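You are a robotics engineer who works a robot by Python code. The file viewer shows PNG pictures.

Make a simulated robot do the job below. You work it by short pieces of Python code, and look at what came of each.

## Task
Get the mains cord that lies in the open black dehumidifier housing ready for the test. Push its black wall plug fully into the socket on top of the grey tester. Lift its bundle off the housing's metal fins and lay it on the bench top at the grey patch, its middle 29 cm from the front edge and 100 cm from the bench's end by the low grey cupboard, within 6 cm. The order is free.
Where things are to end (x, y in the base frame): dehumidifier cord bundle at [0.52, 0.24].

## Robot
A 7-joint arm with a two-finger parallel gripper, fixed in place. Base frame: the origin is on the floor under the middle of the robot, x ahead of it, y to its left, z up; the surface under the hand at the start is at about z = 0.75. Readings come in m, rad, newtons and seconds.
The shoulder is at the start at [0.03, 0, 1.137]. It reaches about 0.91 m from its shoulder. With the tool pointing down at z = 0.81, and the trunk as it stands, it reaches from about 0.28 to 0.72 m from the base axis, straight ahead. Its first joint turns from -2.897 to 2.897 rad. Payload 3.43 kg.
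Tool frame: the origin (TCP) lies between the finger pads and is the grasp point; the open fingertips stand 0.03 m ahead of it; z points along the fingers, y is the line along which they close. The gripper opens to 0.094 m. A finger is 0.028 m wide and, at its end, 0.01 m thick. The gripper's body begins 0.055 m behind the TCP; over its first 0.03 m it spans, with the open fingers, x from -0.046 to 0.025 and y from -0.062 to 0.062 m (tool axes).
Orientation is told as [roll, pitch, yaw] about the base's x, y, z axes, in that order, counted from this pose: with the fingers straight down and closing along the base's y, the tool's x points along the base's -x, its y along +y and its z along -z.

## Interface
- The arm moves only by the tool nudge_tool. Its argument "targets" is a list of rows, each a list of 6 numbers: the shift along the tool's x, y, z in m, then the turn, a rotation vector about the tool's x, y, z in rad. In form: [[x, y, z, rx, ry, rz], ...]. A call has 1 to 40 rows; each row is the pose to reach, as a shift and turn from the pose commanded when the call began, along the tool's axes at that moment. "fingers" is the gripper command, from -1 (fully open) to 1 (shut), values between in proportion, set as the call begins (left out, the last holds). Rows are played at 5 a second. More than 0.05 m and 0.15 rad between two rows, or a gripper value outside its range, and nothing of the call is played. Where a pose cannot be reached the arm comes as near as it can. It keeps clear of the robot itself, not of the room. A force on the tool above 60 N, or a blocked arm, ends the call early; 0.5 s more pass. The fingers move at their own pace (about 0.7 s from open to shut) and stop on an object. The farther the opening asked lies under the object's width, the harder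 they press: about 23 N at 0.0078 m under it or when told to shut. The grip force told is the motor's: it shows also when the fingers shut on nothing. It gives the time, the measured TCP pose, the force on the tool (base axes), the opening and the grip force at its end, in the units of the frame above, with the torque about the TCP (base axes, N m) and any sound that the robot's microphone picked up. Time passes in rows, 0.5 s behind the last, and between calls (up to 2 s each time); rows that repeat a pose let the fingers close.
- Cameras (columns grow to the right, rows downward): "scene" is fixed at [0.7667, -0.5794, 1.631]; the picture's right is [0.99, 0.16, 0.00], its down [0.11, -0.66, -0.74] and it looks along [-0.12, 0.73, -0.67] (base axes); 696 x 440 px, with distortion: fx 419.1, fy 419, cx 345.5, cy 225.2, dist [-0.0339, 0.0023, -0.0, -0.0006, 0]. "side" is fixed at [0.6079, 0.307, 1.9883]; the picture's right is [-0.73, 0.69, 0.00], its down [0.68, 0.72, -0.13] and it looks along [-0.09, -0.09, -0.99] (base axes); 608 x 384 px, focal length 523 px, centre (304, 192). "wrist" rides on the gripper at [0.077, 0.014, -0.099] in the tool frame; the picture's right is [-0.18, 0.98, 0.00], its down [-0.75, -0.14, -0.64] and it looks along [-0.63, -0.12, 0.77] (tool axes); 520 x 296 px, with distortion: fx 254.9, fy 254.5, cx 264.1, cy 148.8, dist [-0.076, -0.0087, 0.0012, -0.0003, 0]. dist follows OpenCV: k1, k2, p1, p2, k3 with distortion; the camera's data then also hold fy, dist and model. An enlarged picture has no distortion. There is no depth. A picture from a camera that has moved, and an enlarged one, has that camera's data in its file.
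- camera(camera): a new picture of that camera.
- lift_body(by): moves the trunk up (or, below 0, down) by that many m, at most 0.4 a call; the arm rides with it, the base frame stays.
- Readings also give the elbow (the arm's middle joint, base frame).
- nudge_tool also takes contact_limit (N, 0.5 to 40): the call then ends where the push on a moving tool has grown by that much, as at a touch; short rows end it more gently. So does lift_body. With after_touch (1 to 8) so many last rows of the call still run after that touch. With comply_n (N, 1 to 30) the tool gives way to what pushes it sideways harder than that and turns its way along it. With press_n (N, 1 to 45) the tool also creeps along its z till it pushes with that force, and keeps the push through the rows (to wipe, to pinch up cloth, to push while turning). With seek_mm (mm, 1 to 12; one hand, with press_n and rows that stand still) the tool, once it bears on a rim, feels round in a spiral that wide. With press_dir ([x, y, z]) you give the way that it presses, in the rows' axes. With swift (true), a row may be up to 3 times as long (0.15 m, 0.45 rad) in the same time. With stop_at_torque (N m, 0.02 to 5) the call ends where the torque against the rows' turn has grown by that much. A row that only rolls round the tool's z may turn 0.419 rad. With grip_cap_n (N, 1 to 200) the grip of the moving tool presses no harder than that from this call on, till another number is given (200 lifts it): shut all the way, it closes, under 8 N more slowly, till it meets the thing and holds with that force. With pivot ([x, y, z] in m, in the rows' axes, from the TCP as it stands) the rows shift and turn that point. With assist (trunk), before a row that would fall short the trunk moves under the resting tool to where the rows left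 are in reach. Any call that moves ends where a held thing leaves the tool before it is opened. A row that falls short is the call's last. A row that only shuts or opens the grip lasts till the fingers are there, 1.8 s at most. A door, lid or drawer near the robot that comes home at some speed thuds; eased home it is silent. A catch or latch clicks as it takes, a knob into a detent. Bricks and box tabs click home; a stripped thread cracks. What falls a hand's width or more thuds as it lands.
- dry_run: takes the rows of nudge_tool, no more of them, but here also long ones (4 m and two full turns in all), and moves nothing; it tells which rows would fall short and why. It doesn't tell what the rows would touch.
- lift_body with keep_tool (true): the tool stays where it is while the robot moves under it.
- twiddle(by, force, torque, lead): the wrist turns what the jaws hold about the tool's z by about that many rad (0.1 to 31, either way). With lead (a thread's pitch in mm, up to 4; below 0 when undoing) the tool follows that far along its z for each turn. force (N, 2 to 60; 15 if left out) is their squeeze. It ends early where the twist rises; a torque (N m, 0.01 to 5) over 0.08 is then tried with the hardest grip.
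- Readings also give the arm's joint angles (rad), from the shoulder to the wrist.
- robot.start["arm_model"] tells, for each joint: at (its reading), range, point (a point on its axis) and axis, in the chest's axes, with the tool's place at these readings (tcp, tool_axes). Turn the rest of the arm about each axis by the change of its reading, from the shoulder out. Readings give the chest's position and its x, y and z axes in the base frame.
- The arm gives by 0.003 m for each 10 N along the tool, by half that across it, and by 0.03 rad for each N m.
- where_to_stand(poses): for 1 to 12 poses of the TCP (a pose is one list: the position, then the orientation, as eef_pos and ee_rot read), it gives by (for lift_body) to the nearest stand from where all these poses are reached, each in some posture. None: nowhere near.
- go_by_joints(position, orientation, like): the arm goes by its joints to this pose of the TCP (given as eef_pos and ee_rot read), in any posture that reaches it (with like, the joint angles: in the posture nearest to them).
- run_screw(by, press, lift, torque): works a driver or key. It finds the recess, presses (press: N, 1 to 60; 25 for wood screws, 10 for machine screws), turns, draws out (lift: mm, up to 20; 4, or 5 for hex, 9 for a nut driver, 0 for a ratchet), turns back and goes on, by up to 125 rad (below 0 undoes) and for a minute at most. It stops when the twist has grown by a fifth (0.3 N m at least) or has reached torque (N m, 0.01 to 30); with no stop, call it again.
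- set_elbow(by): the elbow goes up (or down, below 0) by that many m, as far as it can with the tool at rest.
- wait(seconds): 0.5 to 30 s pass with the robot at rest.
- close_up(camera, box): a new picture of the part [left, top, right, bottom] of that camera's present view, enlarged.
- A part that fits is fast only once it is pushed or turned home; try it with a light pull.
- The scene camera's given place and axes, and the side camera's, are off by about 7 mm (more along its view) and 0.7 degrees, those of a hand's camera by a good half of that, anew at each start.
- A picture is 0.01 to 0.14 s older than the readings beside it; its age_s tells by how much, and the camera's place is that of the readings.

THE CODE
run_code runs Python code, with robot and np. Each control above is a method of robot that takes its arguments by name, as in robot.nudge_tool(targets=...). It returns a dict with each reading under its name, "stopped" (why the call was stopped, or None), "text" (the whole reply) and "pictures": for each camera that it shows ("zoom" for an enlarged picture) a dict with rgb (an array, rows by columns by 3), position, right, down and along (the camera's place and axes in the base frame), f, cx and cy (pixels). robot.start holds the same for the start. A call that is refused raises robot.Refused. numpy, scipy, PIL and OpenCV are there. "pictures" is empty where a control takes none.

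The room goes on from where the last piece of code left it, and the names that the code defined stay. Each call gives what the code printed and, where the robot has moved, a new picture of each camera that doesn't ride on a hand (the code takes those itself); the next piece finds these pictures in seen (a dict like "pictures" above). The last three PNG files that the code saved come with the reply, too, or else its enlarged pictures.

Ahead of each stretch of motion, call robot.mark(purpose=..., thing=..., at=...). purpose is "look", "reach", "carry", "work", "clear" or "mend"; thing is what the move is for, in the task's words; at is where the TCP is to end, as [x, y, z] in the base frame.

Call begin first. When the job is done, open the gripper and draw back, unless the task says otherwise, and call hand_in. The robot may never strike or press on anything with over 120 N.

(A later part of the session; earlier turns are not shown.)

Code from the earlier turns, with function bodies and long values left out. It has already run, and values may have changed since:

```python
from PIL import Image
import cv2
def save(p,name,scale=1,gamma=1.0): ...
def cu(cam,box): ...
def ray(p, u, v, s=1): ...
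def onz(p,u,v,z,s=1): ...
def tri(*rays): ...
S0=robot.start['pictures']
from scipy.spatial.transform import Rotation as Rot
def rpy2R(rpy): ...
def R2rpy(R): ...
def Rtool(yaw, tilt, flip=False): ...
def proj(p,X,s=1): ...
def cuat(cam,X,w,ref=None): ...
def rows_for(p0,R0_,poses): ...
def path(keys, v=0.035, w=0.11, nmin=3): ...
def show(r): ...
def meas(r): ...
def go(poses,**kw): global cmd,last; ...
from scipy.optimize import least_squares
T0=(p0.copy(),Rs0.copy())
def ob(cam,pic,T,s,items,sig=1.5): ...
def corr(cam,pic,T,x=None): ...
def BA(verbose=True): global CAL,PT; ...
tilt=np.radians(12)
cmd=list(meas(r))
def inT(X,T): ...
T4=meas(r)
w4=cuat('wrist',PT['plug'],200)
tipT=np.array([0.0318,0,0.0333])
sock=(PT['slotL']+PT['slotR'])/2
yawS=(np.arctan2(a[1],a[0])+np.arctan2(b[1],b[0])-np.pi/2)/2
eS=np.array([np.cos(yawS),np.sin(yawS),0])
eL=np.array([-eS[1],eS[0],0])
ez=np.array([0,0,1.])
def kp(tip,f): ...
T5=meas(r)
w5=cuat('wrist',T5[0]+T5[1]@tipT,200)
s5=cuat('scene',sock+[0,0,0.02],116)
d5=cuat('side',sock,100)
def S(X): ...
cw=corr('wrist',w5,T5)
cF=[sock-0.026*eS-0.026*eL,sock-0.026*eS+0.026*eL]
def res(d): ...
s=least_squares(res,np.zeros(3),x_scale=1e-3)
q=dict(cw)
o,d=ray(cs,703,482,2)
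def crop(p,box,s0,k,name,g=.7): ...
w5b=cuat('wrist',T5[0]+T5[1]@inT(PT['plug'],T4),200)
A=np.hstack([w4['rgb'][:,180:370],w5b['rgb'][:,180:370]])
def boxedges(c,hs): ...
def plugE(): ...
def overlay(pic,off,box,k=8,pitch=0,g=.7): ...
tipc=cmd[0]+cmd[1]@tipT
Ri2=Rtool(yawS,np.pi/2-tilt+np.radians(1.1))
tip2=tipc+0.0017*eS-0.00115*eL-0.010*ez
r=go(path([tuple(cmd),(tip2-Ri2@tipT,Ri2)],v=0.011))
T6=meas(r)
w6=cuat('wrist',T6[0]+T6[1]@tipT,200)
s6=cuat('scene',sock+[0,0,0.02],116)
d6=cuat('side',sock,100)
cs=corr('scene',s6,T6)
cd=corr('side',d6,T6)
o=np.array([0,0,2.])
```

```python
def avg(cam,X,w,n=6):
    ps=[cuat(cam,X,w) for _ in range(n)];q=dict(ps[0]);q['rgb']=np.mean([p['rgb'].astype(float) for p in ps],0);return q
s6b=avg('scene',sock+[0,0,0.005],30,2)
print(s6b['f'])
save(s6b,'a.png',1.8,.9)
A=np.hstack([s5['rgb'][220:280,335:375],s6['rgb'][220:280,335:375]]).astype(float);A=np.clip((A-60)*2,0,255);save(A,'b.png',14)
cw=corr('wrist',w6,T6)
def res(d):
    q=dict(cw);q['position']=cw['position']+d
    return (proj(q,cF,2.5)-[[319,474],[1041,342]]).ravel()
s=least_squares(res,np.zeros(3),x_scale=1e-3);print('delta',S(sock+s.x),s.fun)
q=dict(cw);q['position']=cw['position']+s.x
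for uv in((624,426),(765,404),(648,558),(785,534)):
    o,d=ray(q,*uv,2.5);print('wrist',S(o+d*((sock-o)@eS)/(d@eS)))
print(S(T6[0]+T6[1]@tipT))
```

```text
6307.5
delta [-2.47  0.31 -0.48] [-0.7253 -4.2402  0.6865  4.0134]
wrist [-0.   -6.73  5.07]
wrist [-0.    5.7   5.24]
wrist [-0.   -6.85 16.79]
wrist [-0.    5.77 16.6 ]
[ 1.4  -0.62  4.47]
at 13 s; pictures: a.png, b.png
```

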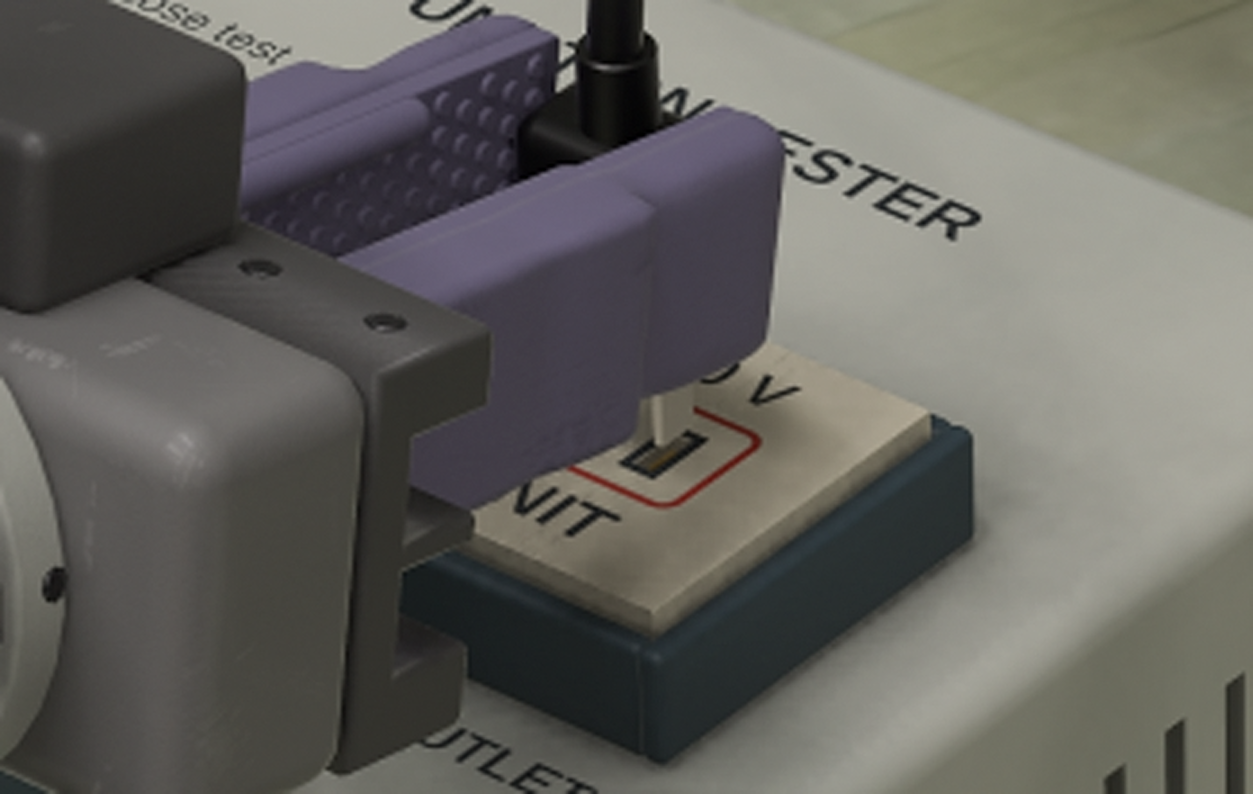

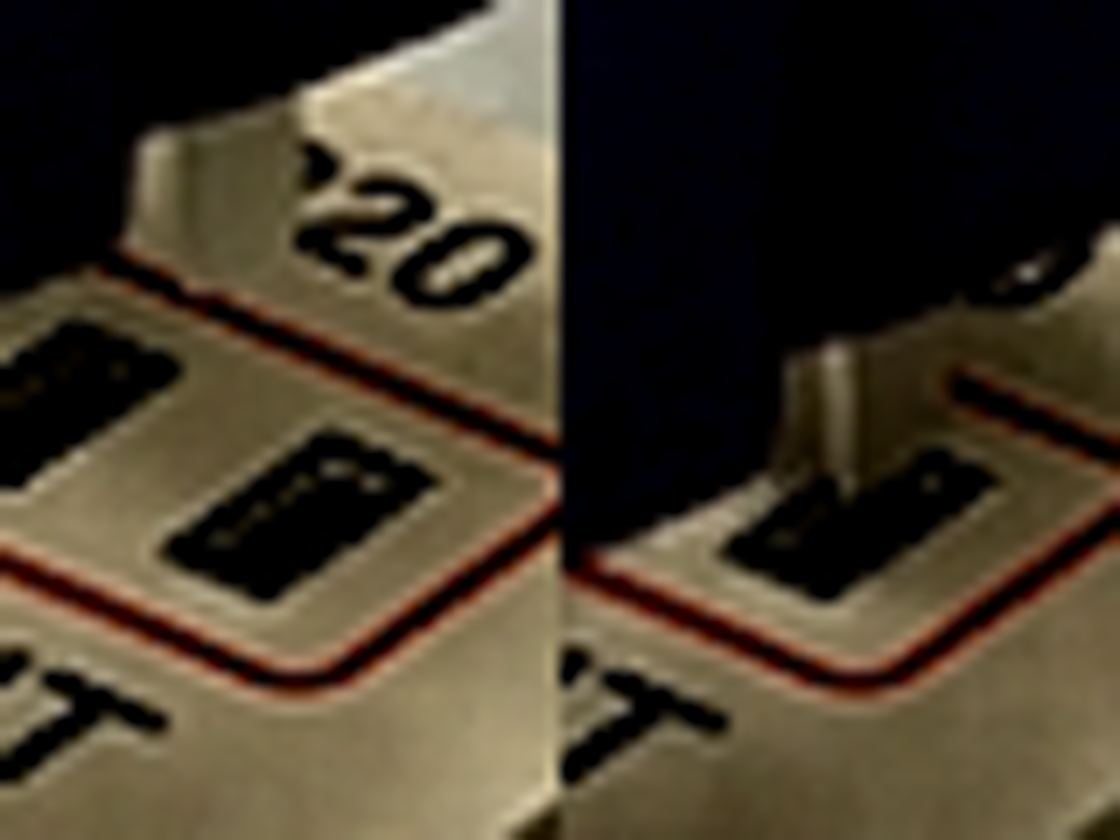

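```python
b=cmd[0]-0.0010*eS+0.0004*eL
P=[(b-ez*d/1000,cmd[1]) for d in (0.6,2,4,6.5,9,11.5,14,16,17.5,18.7,19.7)]
zin0=cmd[0].copy()
r=go(P,contact_limit=22);T7=meas(r)
print(S(T7[0]+T7[1]@tipT))
w7=cuat('wrist',T7[0]+T7[1]@tipT,200);s7=cuat('scene',sock+[0,0,0.02],60);d7=cuat('side',sock,60)
save(w7,'a.png',2.5,.7);save(s7,'b.png',1.8,.8);save(d7,'c.png',1.8,.7)
```

```text
{'stopped': None, 'clock': 15.8, 'eef_pos': [0.4977, 0.5046, 0.8968], 'ee_rot': [-0.005, -1.395, 1.095], 'ft_force': [-2.3, -1.9, 15.3], 'wrist_torque': [0.32, -0.1, -0.01], 'gripper_width': 0.0231, 'gripper_force': 22.8, 'joint angles': [-0.166, 1.047, 0.771, 1.773, -0.401, -0.696, -0.433], 'elbow': [0.3471, 0.0765, 1.1554], 'chest position': [-0.0009, -0.0007, 0.9976]}
  > joints allow a turn about the tool's z of: [5.411, -4.887]
err mm [ 0.4866 -1.1994  8.9068] deg [ 0.7107 -0.4272  0.0105]
[ 0.4  -1.76 -7.4 ]
at 16 s; pictures: scene, side, a.png, b.png, c.png
```

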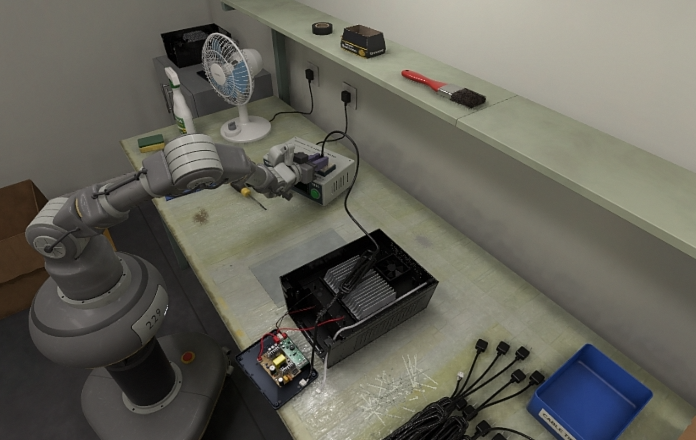

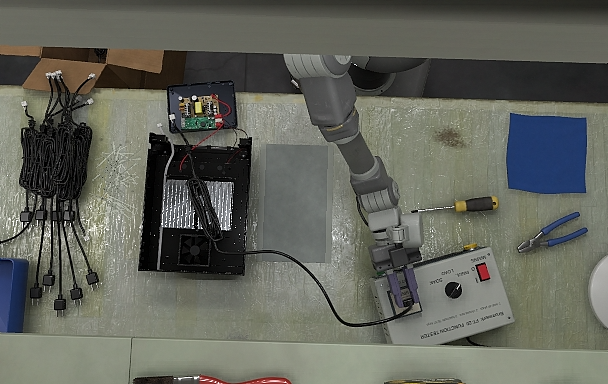

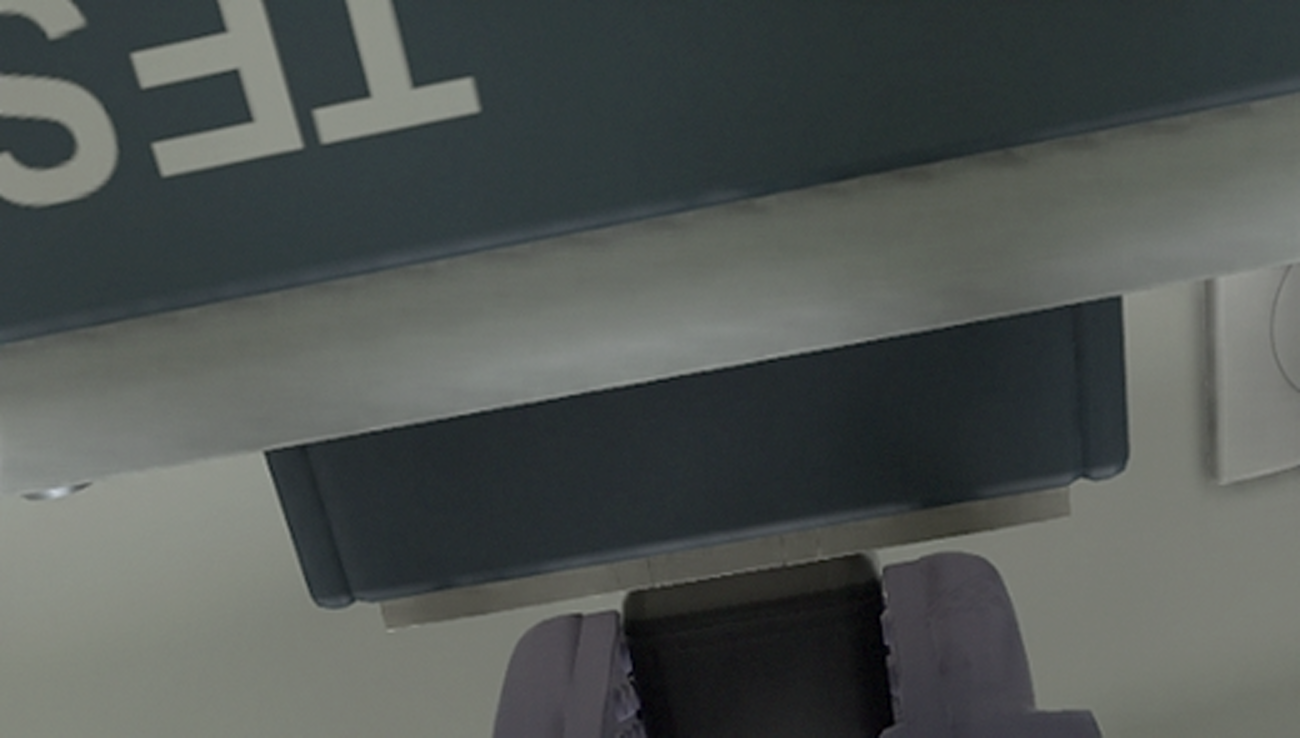

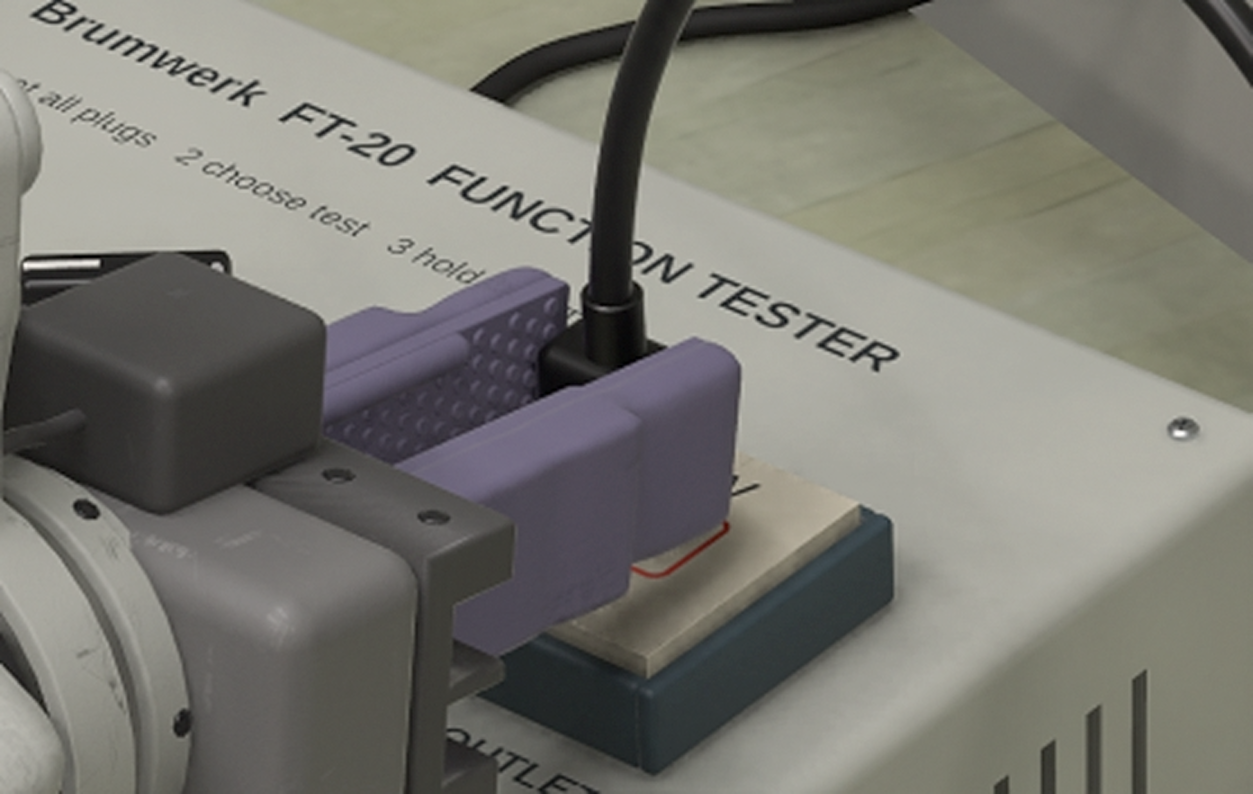

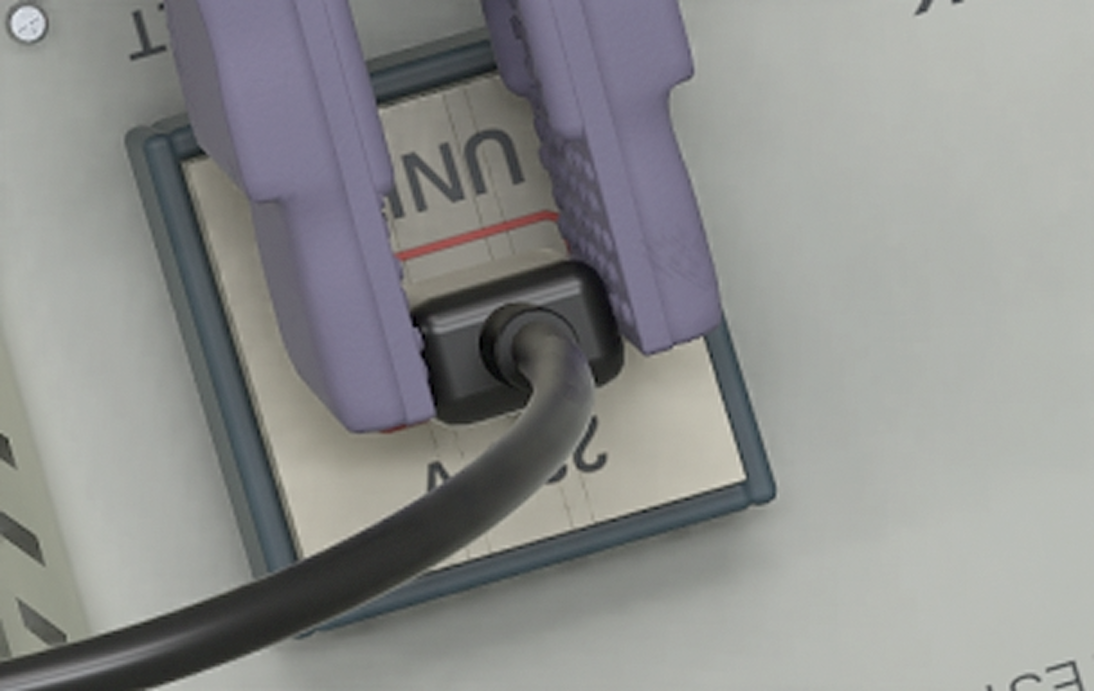

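```python
def relief_h(pic,u,v,s):
    o,d=ray(corr('scene',pic,T7),u,v,s);t=((sock-o)[:2]@d[:2])/(d[:2]@d[:2]);return S(o+d*t)
print('before',relief_h(s6b,616,49,1.8),'now',relief_h(s7,612,295,1.8))
b=cmd[0].copy()
P=[(b-ez*d/1000-eS*0.0005*min(1,d/5),cmd[1]) for d in (2,4,6,7.5,9,10,11,12)]
r=go(P,contact_limit=15);T8=meas(r)
print(S(T8[0]+T8[1]@tipT))
w8=cuat('wrist',T8[0]+T8[1]@[0.01,0,0.025],200);s8=cuat('scene',sock+[0,0,0.02],60);d8=cuat('side',sock,60)
save(w8,'a.png',2.5,.7);save(s8,'b.png',1.8,.8);save(d8,'c.png',1.8,.7)
```

```text
before [ 0.66 -0.76 52.86] now [-0.33  0.39 40.48]
{'stopped': None, 'clock': 17.9, 'eef_pos': [0.4952, 0.5051, 0.8886], 'ee_rot': [-0.021, -1.417, 1.11], 'ft_force': [-1.0, 0.7, 29.6], 'wrist_torque': [0.62, -0.28, 0.01], 'gripper_width': 0.0234, 'gripper_force': 22.5, 'joint angles': [-0.168, 1.075, 0.766, 1.768, -0.422, -0.733, -0.438], 'elbow': [0.3525, 0.0793, 1.1467], 'chest position': [-0.0024, -0.0021, 0.9969]}
  > joints allow a turn about the tool's z of: [5.411, -4.887]
  > heard: snap
err mm [-1.7821 -0.2562 12.7068] deg [ 1.7674 -1.1308 -0.034 ]
[  0.5    0.58 -14.99]
at 18 s; pictures: scene, side, a.png, b.png, c.png
```

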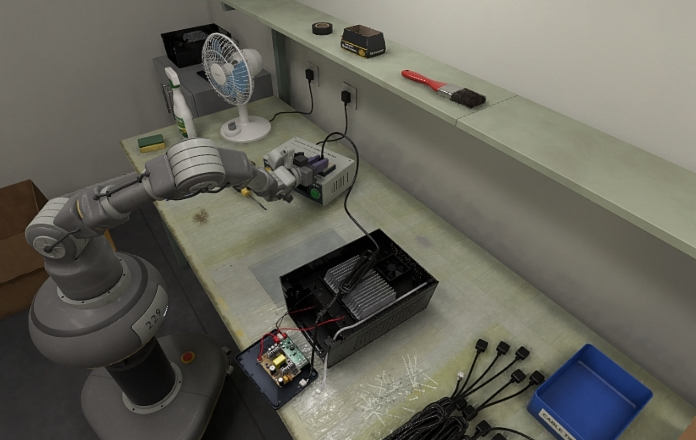

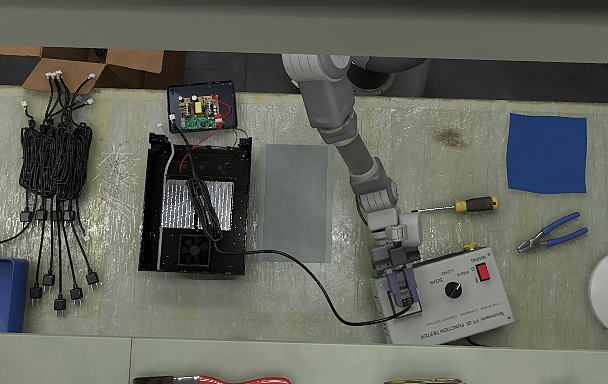

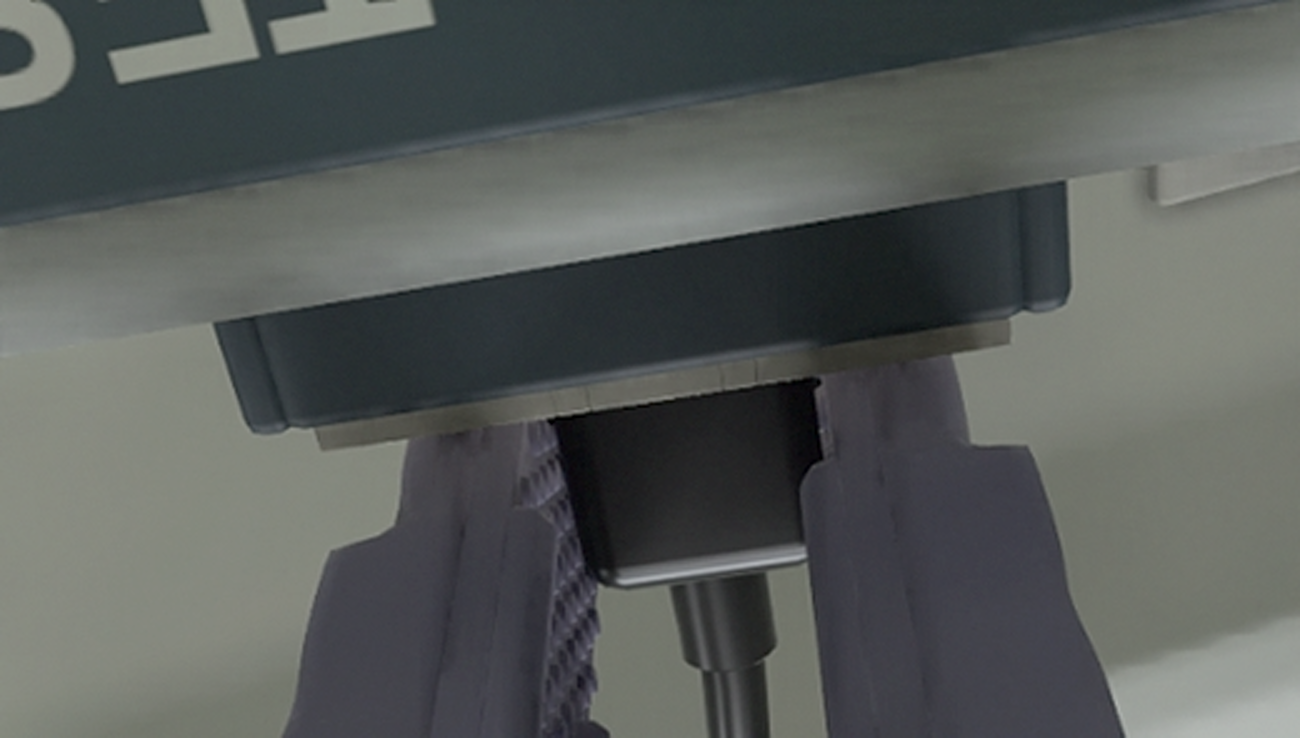

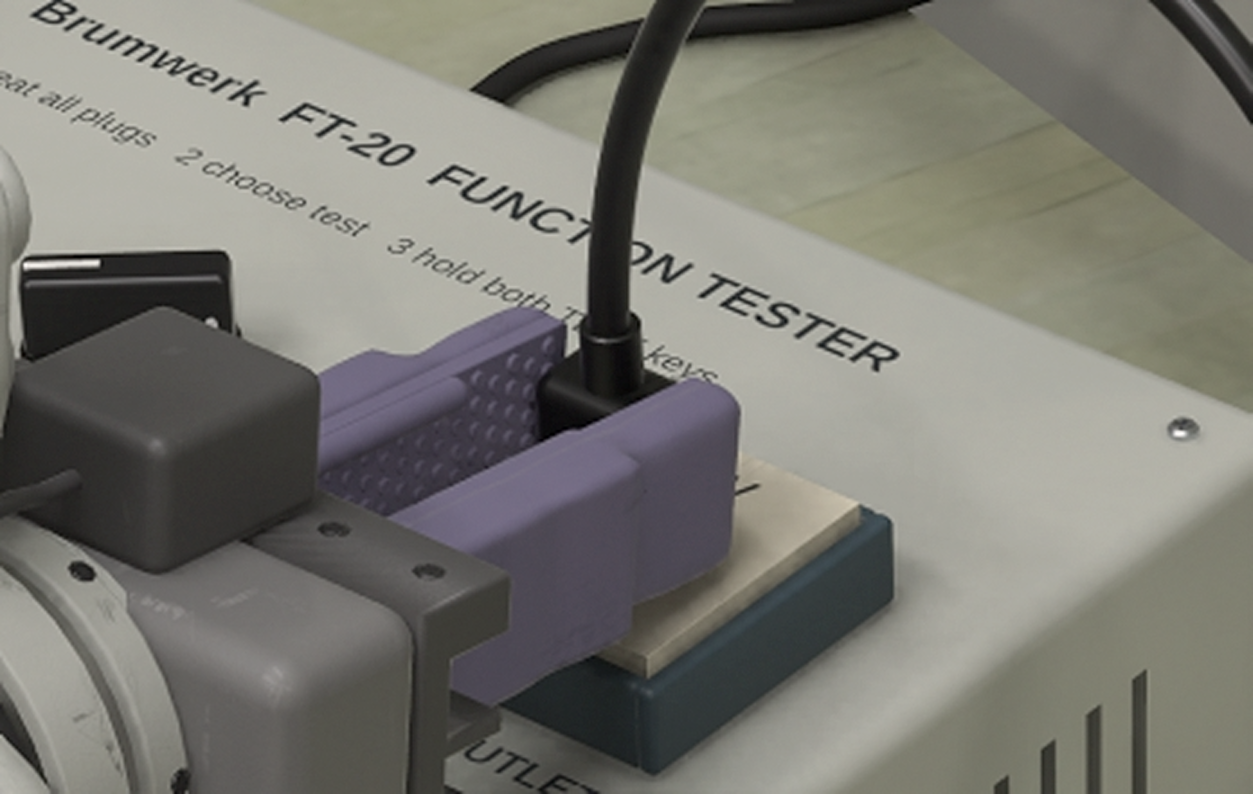

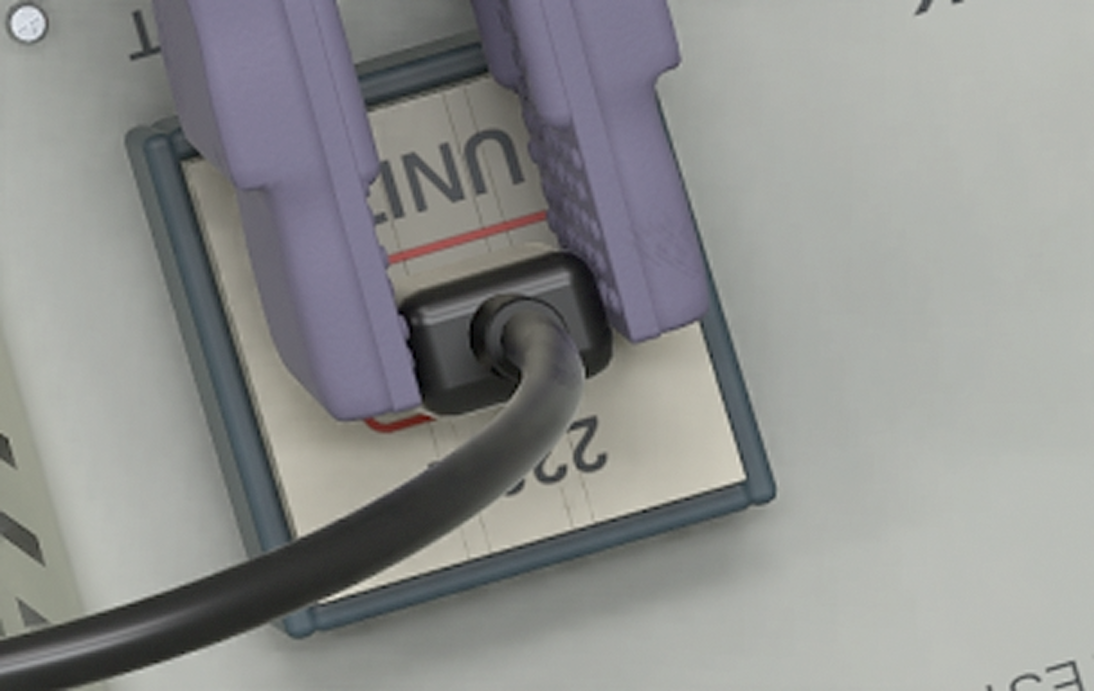

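```python
print('relief top',relief_h(s8,610,327,1.8))
b=cmd[0].copy()
robot.mark(purpose='work',thing='black wall plug, light pull to check it',at=list(map(float,b+ez*0.0133)))
P=[(b+ez*d/1000+eS*0.0005*min(1,d/10),cmd[1]) for d in (4,8,11,12.6,13.3)]
r=go(P);T9=meas(r)
print(S(T9[0]+T9[1]@tipT))
s9=cuat('scene',sock+[0,0,0.02],60)
save(s9,'a.png',1.8,.8)
zb2_side=cu('side',[130,140,290,270]);zb2_scene=cu('scene',[300,240,420,325])
save(zb2_side,'b.png',2,0.55);save(zb2_scene,'c.png',2,0.55)
```

```text
relief top [-0.66  0.76 34.83]
{'stopped': None, 'clock': 19.1, 'eef_pos': [0.4958, 0.5061, 0.8903], 'ee_rot': [-0.002, -1.385, 1.09], 'ft_force': [-0.5, 0.5, 1.9], 'wrist_torque': [0.09, -0.04, -0.01], 'gripper_width': 0.0231, 'gripper_force': 23.2, 'joint angles': [-0.171, 1.051, 0.763, 1.772, -0.398, -0.695, -0.435], 'elbow': [0.3502, 0.085, 1.1547], 'chest position': [-0.0004, 0.0007, 0.9977]}
  > joints allow a turn about the tool's z of: [5.411, -4.887]
err mm [-1.4134  0.3006  1.1068] deg [ 0.2159 -0.1368 -0.1069]
[  0.48   0.58 -14.17]
at 19 s; pictures: scene, side, a.png, b.png, c.png
```

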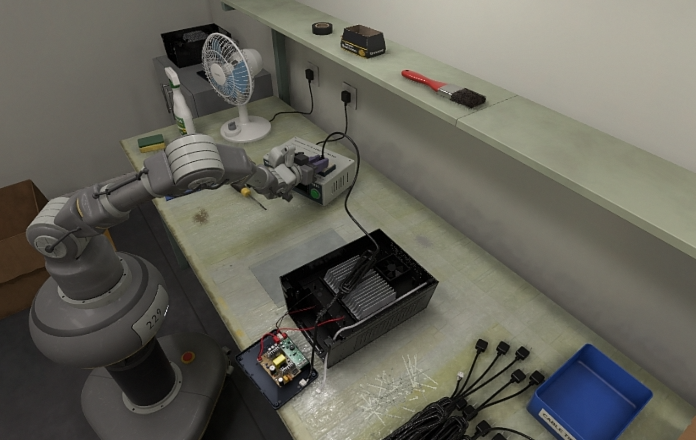

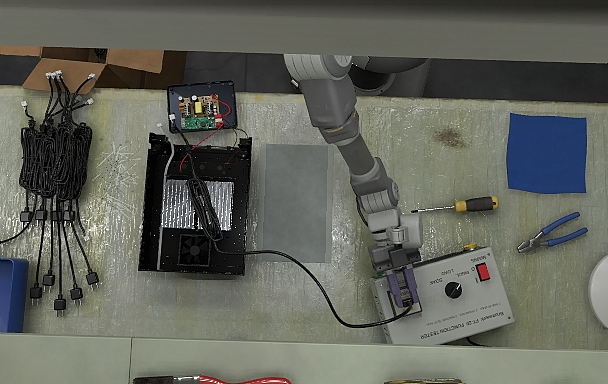

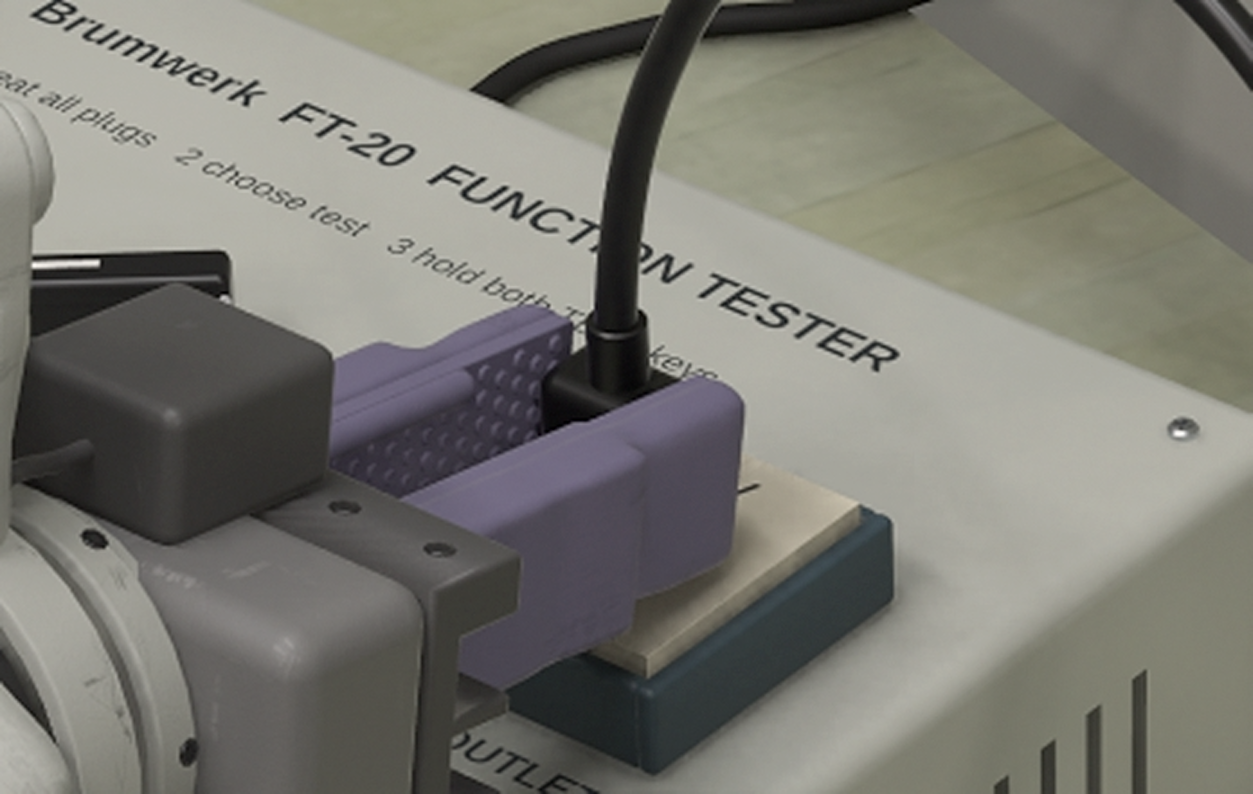

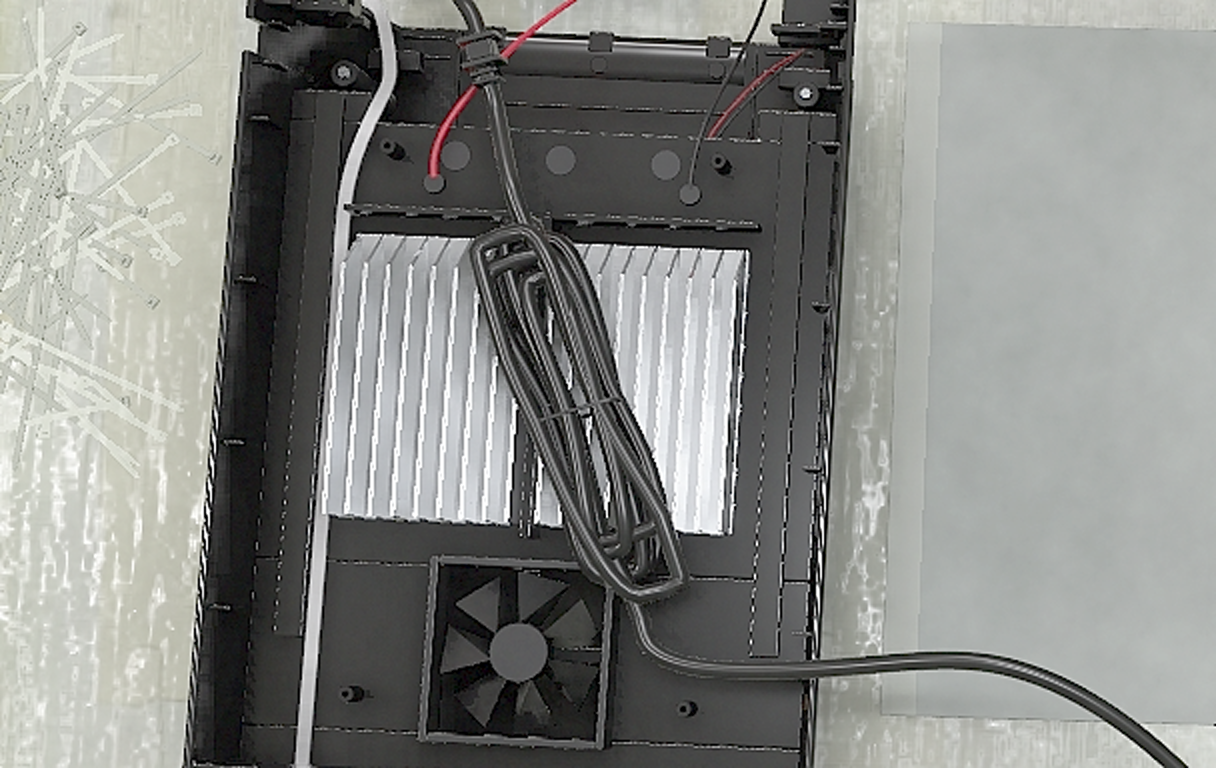

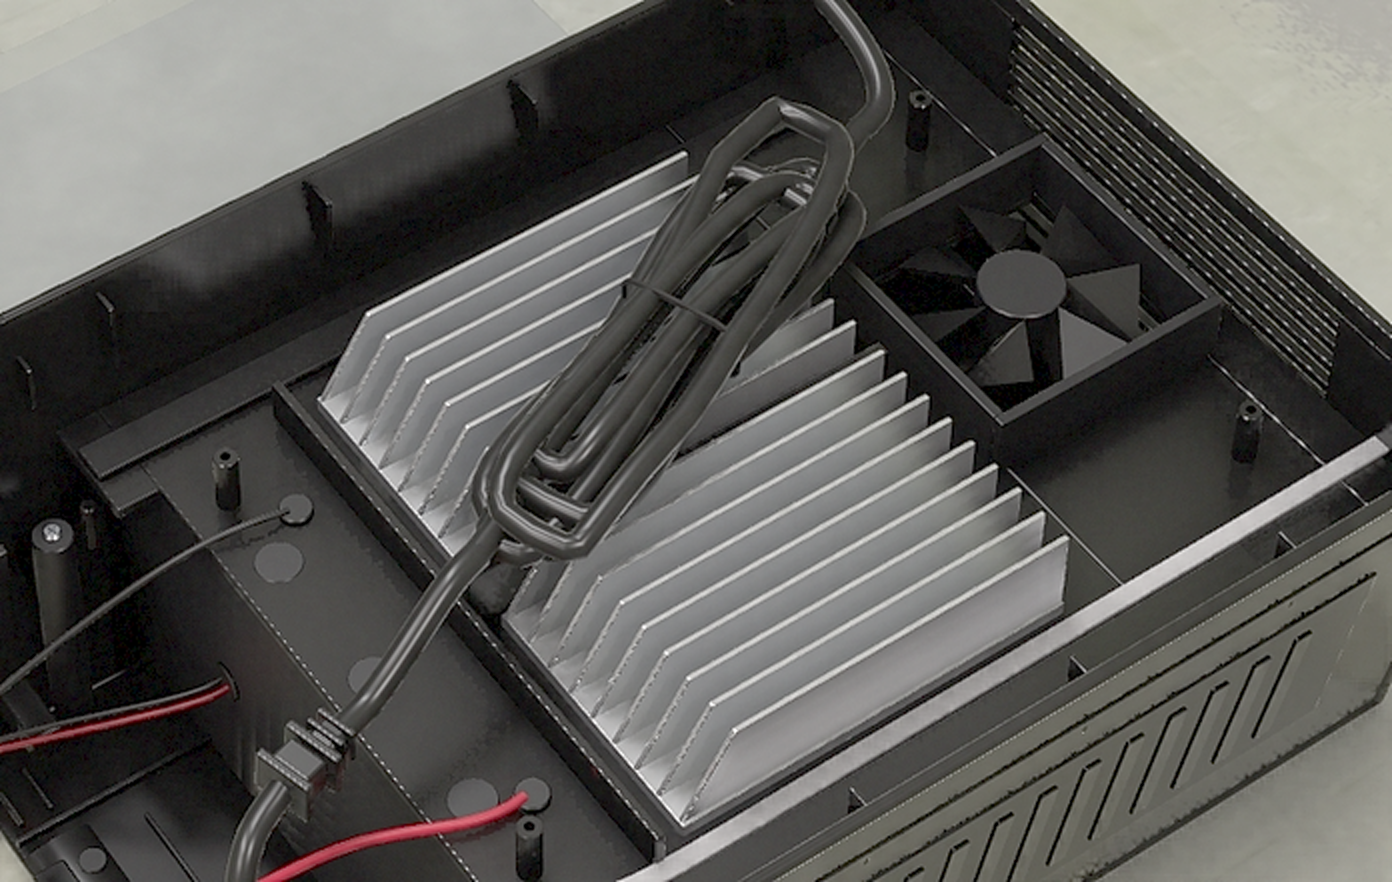

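```python
b=cmd[0].copy()
r=go([(b+ez*d/1000,cmd[1]) for d in (1.5,2.5)]);T10=meas(r)
s10=cuat('scene',sock+[0,0,0.02],60);save(s10,'a.png',1.8,.8)
c1=corr('side',zb2_side,T0);c2=corr('scene',zb2_scene,T0)
tie=tri(ray(c1,582,409,2),ray(c2,675,301,2));print('tie',tie)
print('ends',tri(ray(c1,503,231,2),ray(c2,535,535,2)),tri(ray(c1,660,592,2),ray(c2,810,120,2)))
print('fins',tri(ray(c1,730,533,2),ray(c2,685,153,2)),tri(ray(c1,324,514,2),ray(c2,1065,537,2)))
e1=onz(c1,520,228,0.872,2);e2=onz(c1,645,598,0.872,2);print(e1,e2,np.linalg.norm(e2-e1),np.degrees(np.arctan2(*(e2-e1)[[1,0]])))
s1_=onz(c1,527,425,0.87,2);s2_=onz(c1,623,393,0.87,2);print('width',np.linalg.norm(s1_-s2_),(s1_+s2_)/2,(e1+e2)/2)
cS=corr('side',S0['side'],T0)
print('patch',[onz(cS,u,v,0.75) for u,v in((260,143),(334,146),(331,263),(257,261))])
print('edge',onz(cS,250,92,0.75),onz(cS,600,101,0.75))
```

```text
{'stopped': None, 'clock': 19.9, 'eef_pos': [0.496, 0.5063, 0.8906], 'ee_rot': [0.009, -1.373, 1.083], 'ft_force': [-1.5, 0.8, -6.5], 'wrist_torque': [-0.12, 0.08, 0.0], 'gripper_width': 0.0231, 'gripper_force': 23.0, 'joint angles': [-0.171, 1.045, 0.763, 1.772, -0.393, -0.681, -0.431], 'elbow': [0.3498, 0.0797, 1.1588], 'chest position': [-0.0001, 0.0012, 0.9977]}
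  > joints allow a turn about the tool's z of: [5.411, -4.887]
err mm [-1.2134  0.5006 -1.0932] deg [-0.3368  0.2896  0.1106]
tie (array([0.6851, 0.0972, 0.8805]), [0.0, 0.0])
ends (array([0.6636, 0.0282, 0.8759]), [0.0006, 0.0006]) (array([0.7087, 0.1645, 0.8758]), [0.0003, 0.0003])
fins (array([0.6779, 0.164 , 0.8593]), [0.0004, 0.0004]) (array([0.78  , 0.0581, 0.8629]), [0.0005, 0.0005])
[0.658  0.0305 0.872 ] [0.7147 0.162  0.872 ] 0.1432029424392605 66.65182670893725
width 0.03653758990137303 [0.6877 0.0934 0.87  ] [0.6863 0.0962 0.872 ]
patch [array([0.4915, 0.0423, 0.75  ]), array([0.3659, 0.1699, 0.75  ]), array([0.5641, 0.3682, 0.75  ]), array([0.6879, 0.2459, 0.75  ])]
edge [ 0.4234 -0.0682  0.75  ] [-0.187   0.5334  0.75  ]
at 20 s; pictures: scene, side, a.png
```

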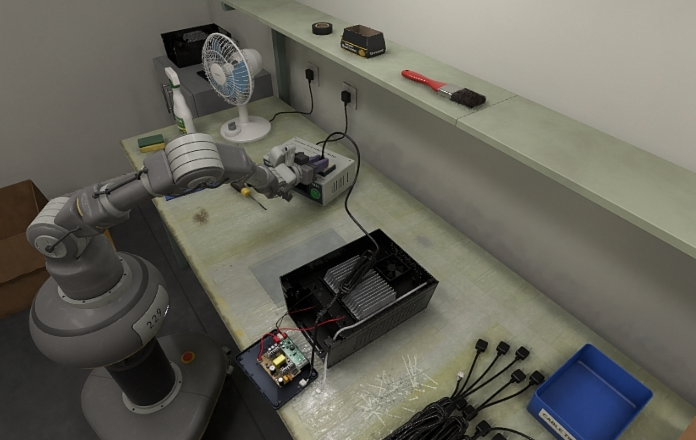

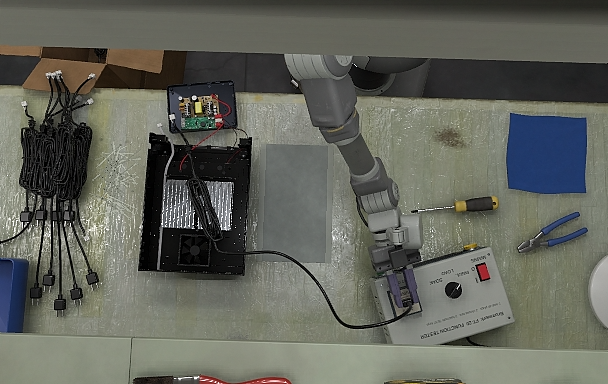

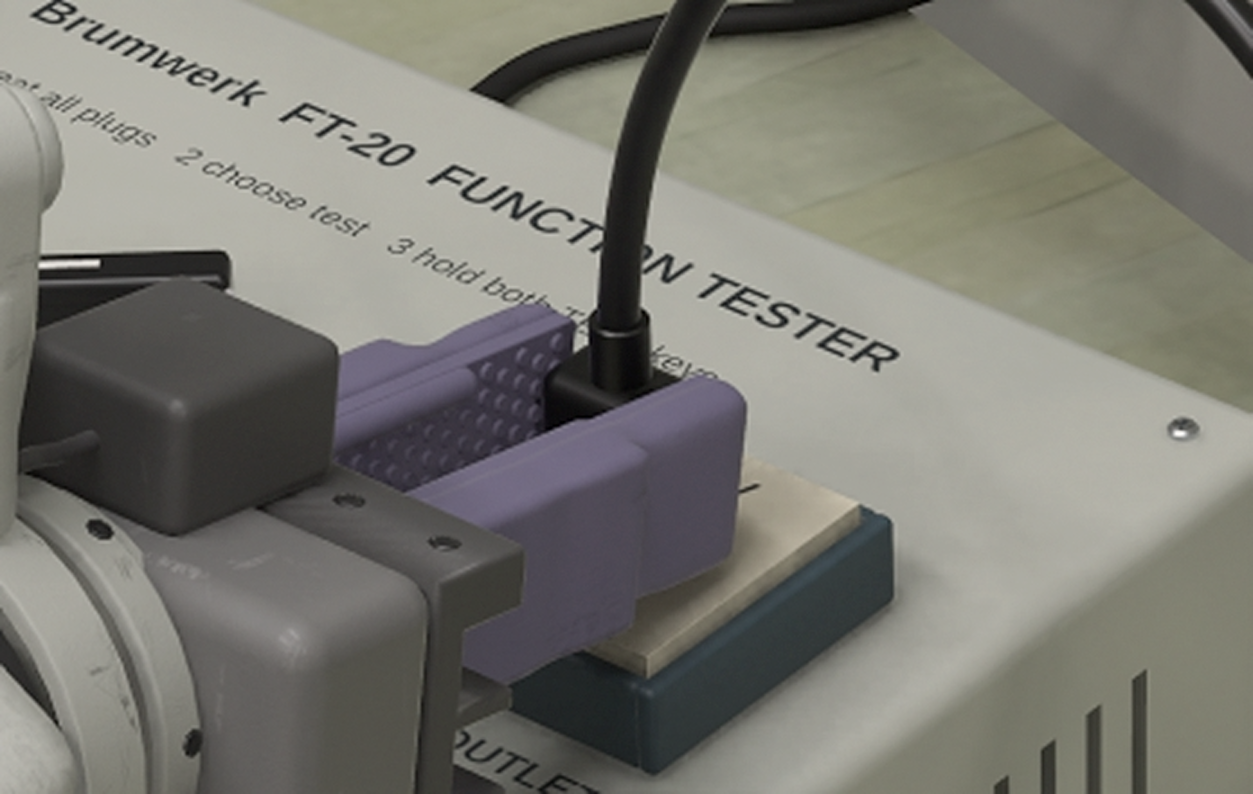

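```python
yawB=np.radians(66.8);Rb=Rtool(yawB,0);pb=np.array([0.6865,0.0945,0.893])
p_rel=cmd[0]-0.0017*ez
back=p_rel-0.055*eS+0.025*ez
keys=[(p_rel,cmd[1]),(back,cmd[1]),(np.array([0.50,0.35,0.975]),Rtool(yawS,np.radians(48))),(np.array([0.62,0.18,0.985]),Rtool(yawB,np.radians(10))),(pb+[0,0,0.045],Rb)]
P=path(keys,v=0.03,w=0.11)
t=robot.dry_run(targets=rows_for(*cmd,P))['text'];print(len(P),t);assert 'every row' in t
print([S(p) for p,R in P[:5]])
robot.mark(purpose='clear',thing='black wall plug',at=list(map(float,back)))
r=go([(p_rel,cmd[1])],fingers=-0.3)
assert r['gripper_width']>0.045
robot.mark(purpose='reach',thing='dehumidifier cord bundle',at=list(map(float,pb)))
r=go(P);T11=meas(r)
w11=cuat('wrist',pb-[0,0,0.02],330);s11=cuat('scene',pb,130);s11p=cuat('scene',sock+[0,0,0.02],50)
save(w11,'a.png',2.5,.55);save(s11,'b.png',2,.55);save(s11p,'c.png',1.8,.8)
```

```text
20 every row is in reach
[array([-37.9 ,   1.02,  27.81]), array([-60.68,   3.19,  37.56]), array([-83.84,  -2.28,  49.7 ]), array([-102.18,  -14.14,   63.51]), array([-118.56,  -27.91,   78.43])]
{'stopped': None, 'clock': 20.9, 'eef_pos': [0.4973, 0.5054, 0.8922], 'ee_rot': [0.0, -1.385, 1.094], 'ft_force': [-0.4, 0.0, 0.1], 'wrist_torque': [-0.02, -0.01, 0.0], 'gripper_width': 0.0608, 'gripper_force': 0.0, 'joint angles': [-0.169, 1.049, 0.764, 1.772, -0.401, -0.691, -0.431], 'elbow': [0.3506, 0.0824, 1.1549], 'chest position': [-0.0002, 0.0008, 0.9979]}
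  > joints allow a turn about the tool's z of: [5.411, -4.887]
err mm [ 0.0866 -0.3994  2.2068] deg [ 0.226  -0.1173  0.2349]
{'stopped': None, 'clock': 25.5, 'eef_pos': [0.6862, 0.0935, 0.9385], 'ee_rot': [-0.001, -0.002, 1.166], 'ft_force': [0.2, 1.3, 0.2], 'wrist_torque': [0.01, 0.0, 0.02], 'gripper_width': 0.0608, 'gripper_force': 0.0, 'joint angles': [0.105, 1.07, 0.735, 0.761, -0.632, 1.468, -0.787], 'elbow': [0.3642, -0.0084, 1.148], 'chest position': [-0.0002, 0.0007, 0.9978]}
  > joints allow a turn about the tool's z of: [4.014, -2.269]
err mm [-0.3 -1.   0.5] deg [ 0.0828 -0.0978  0.0068]
at 26 s; pictures: scene, side, a.png, b.png, c.png
```

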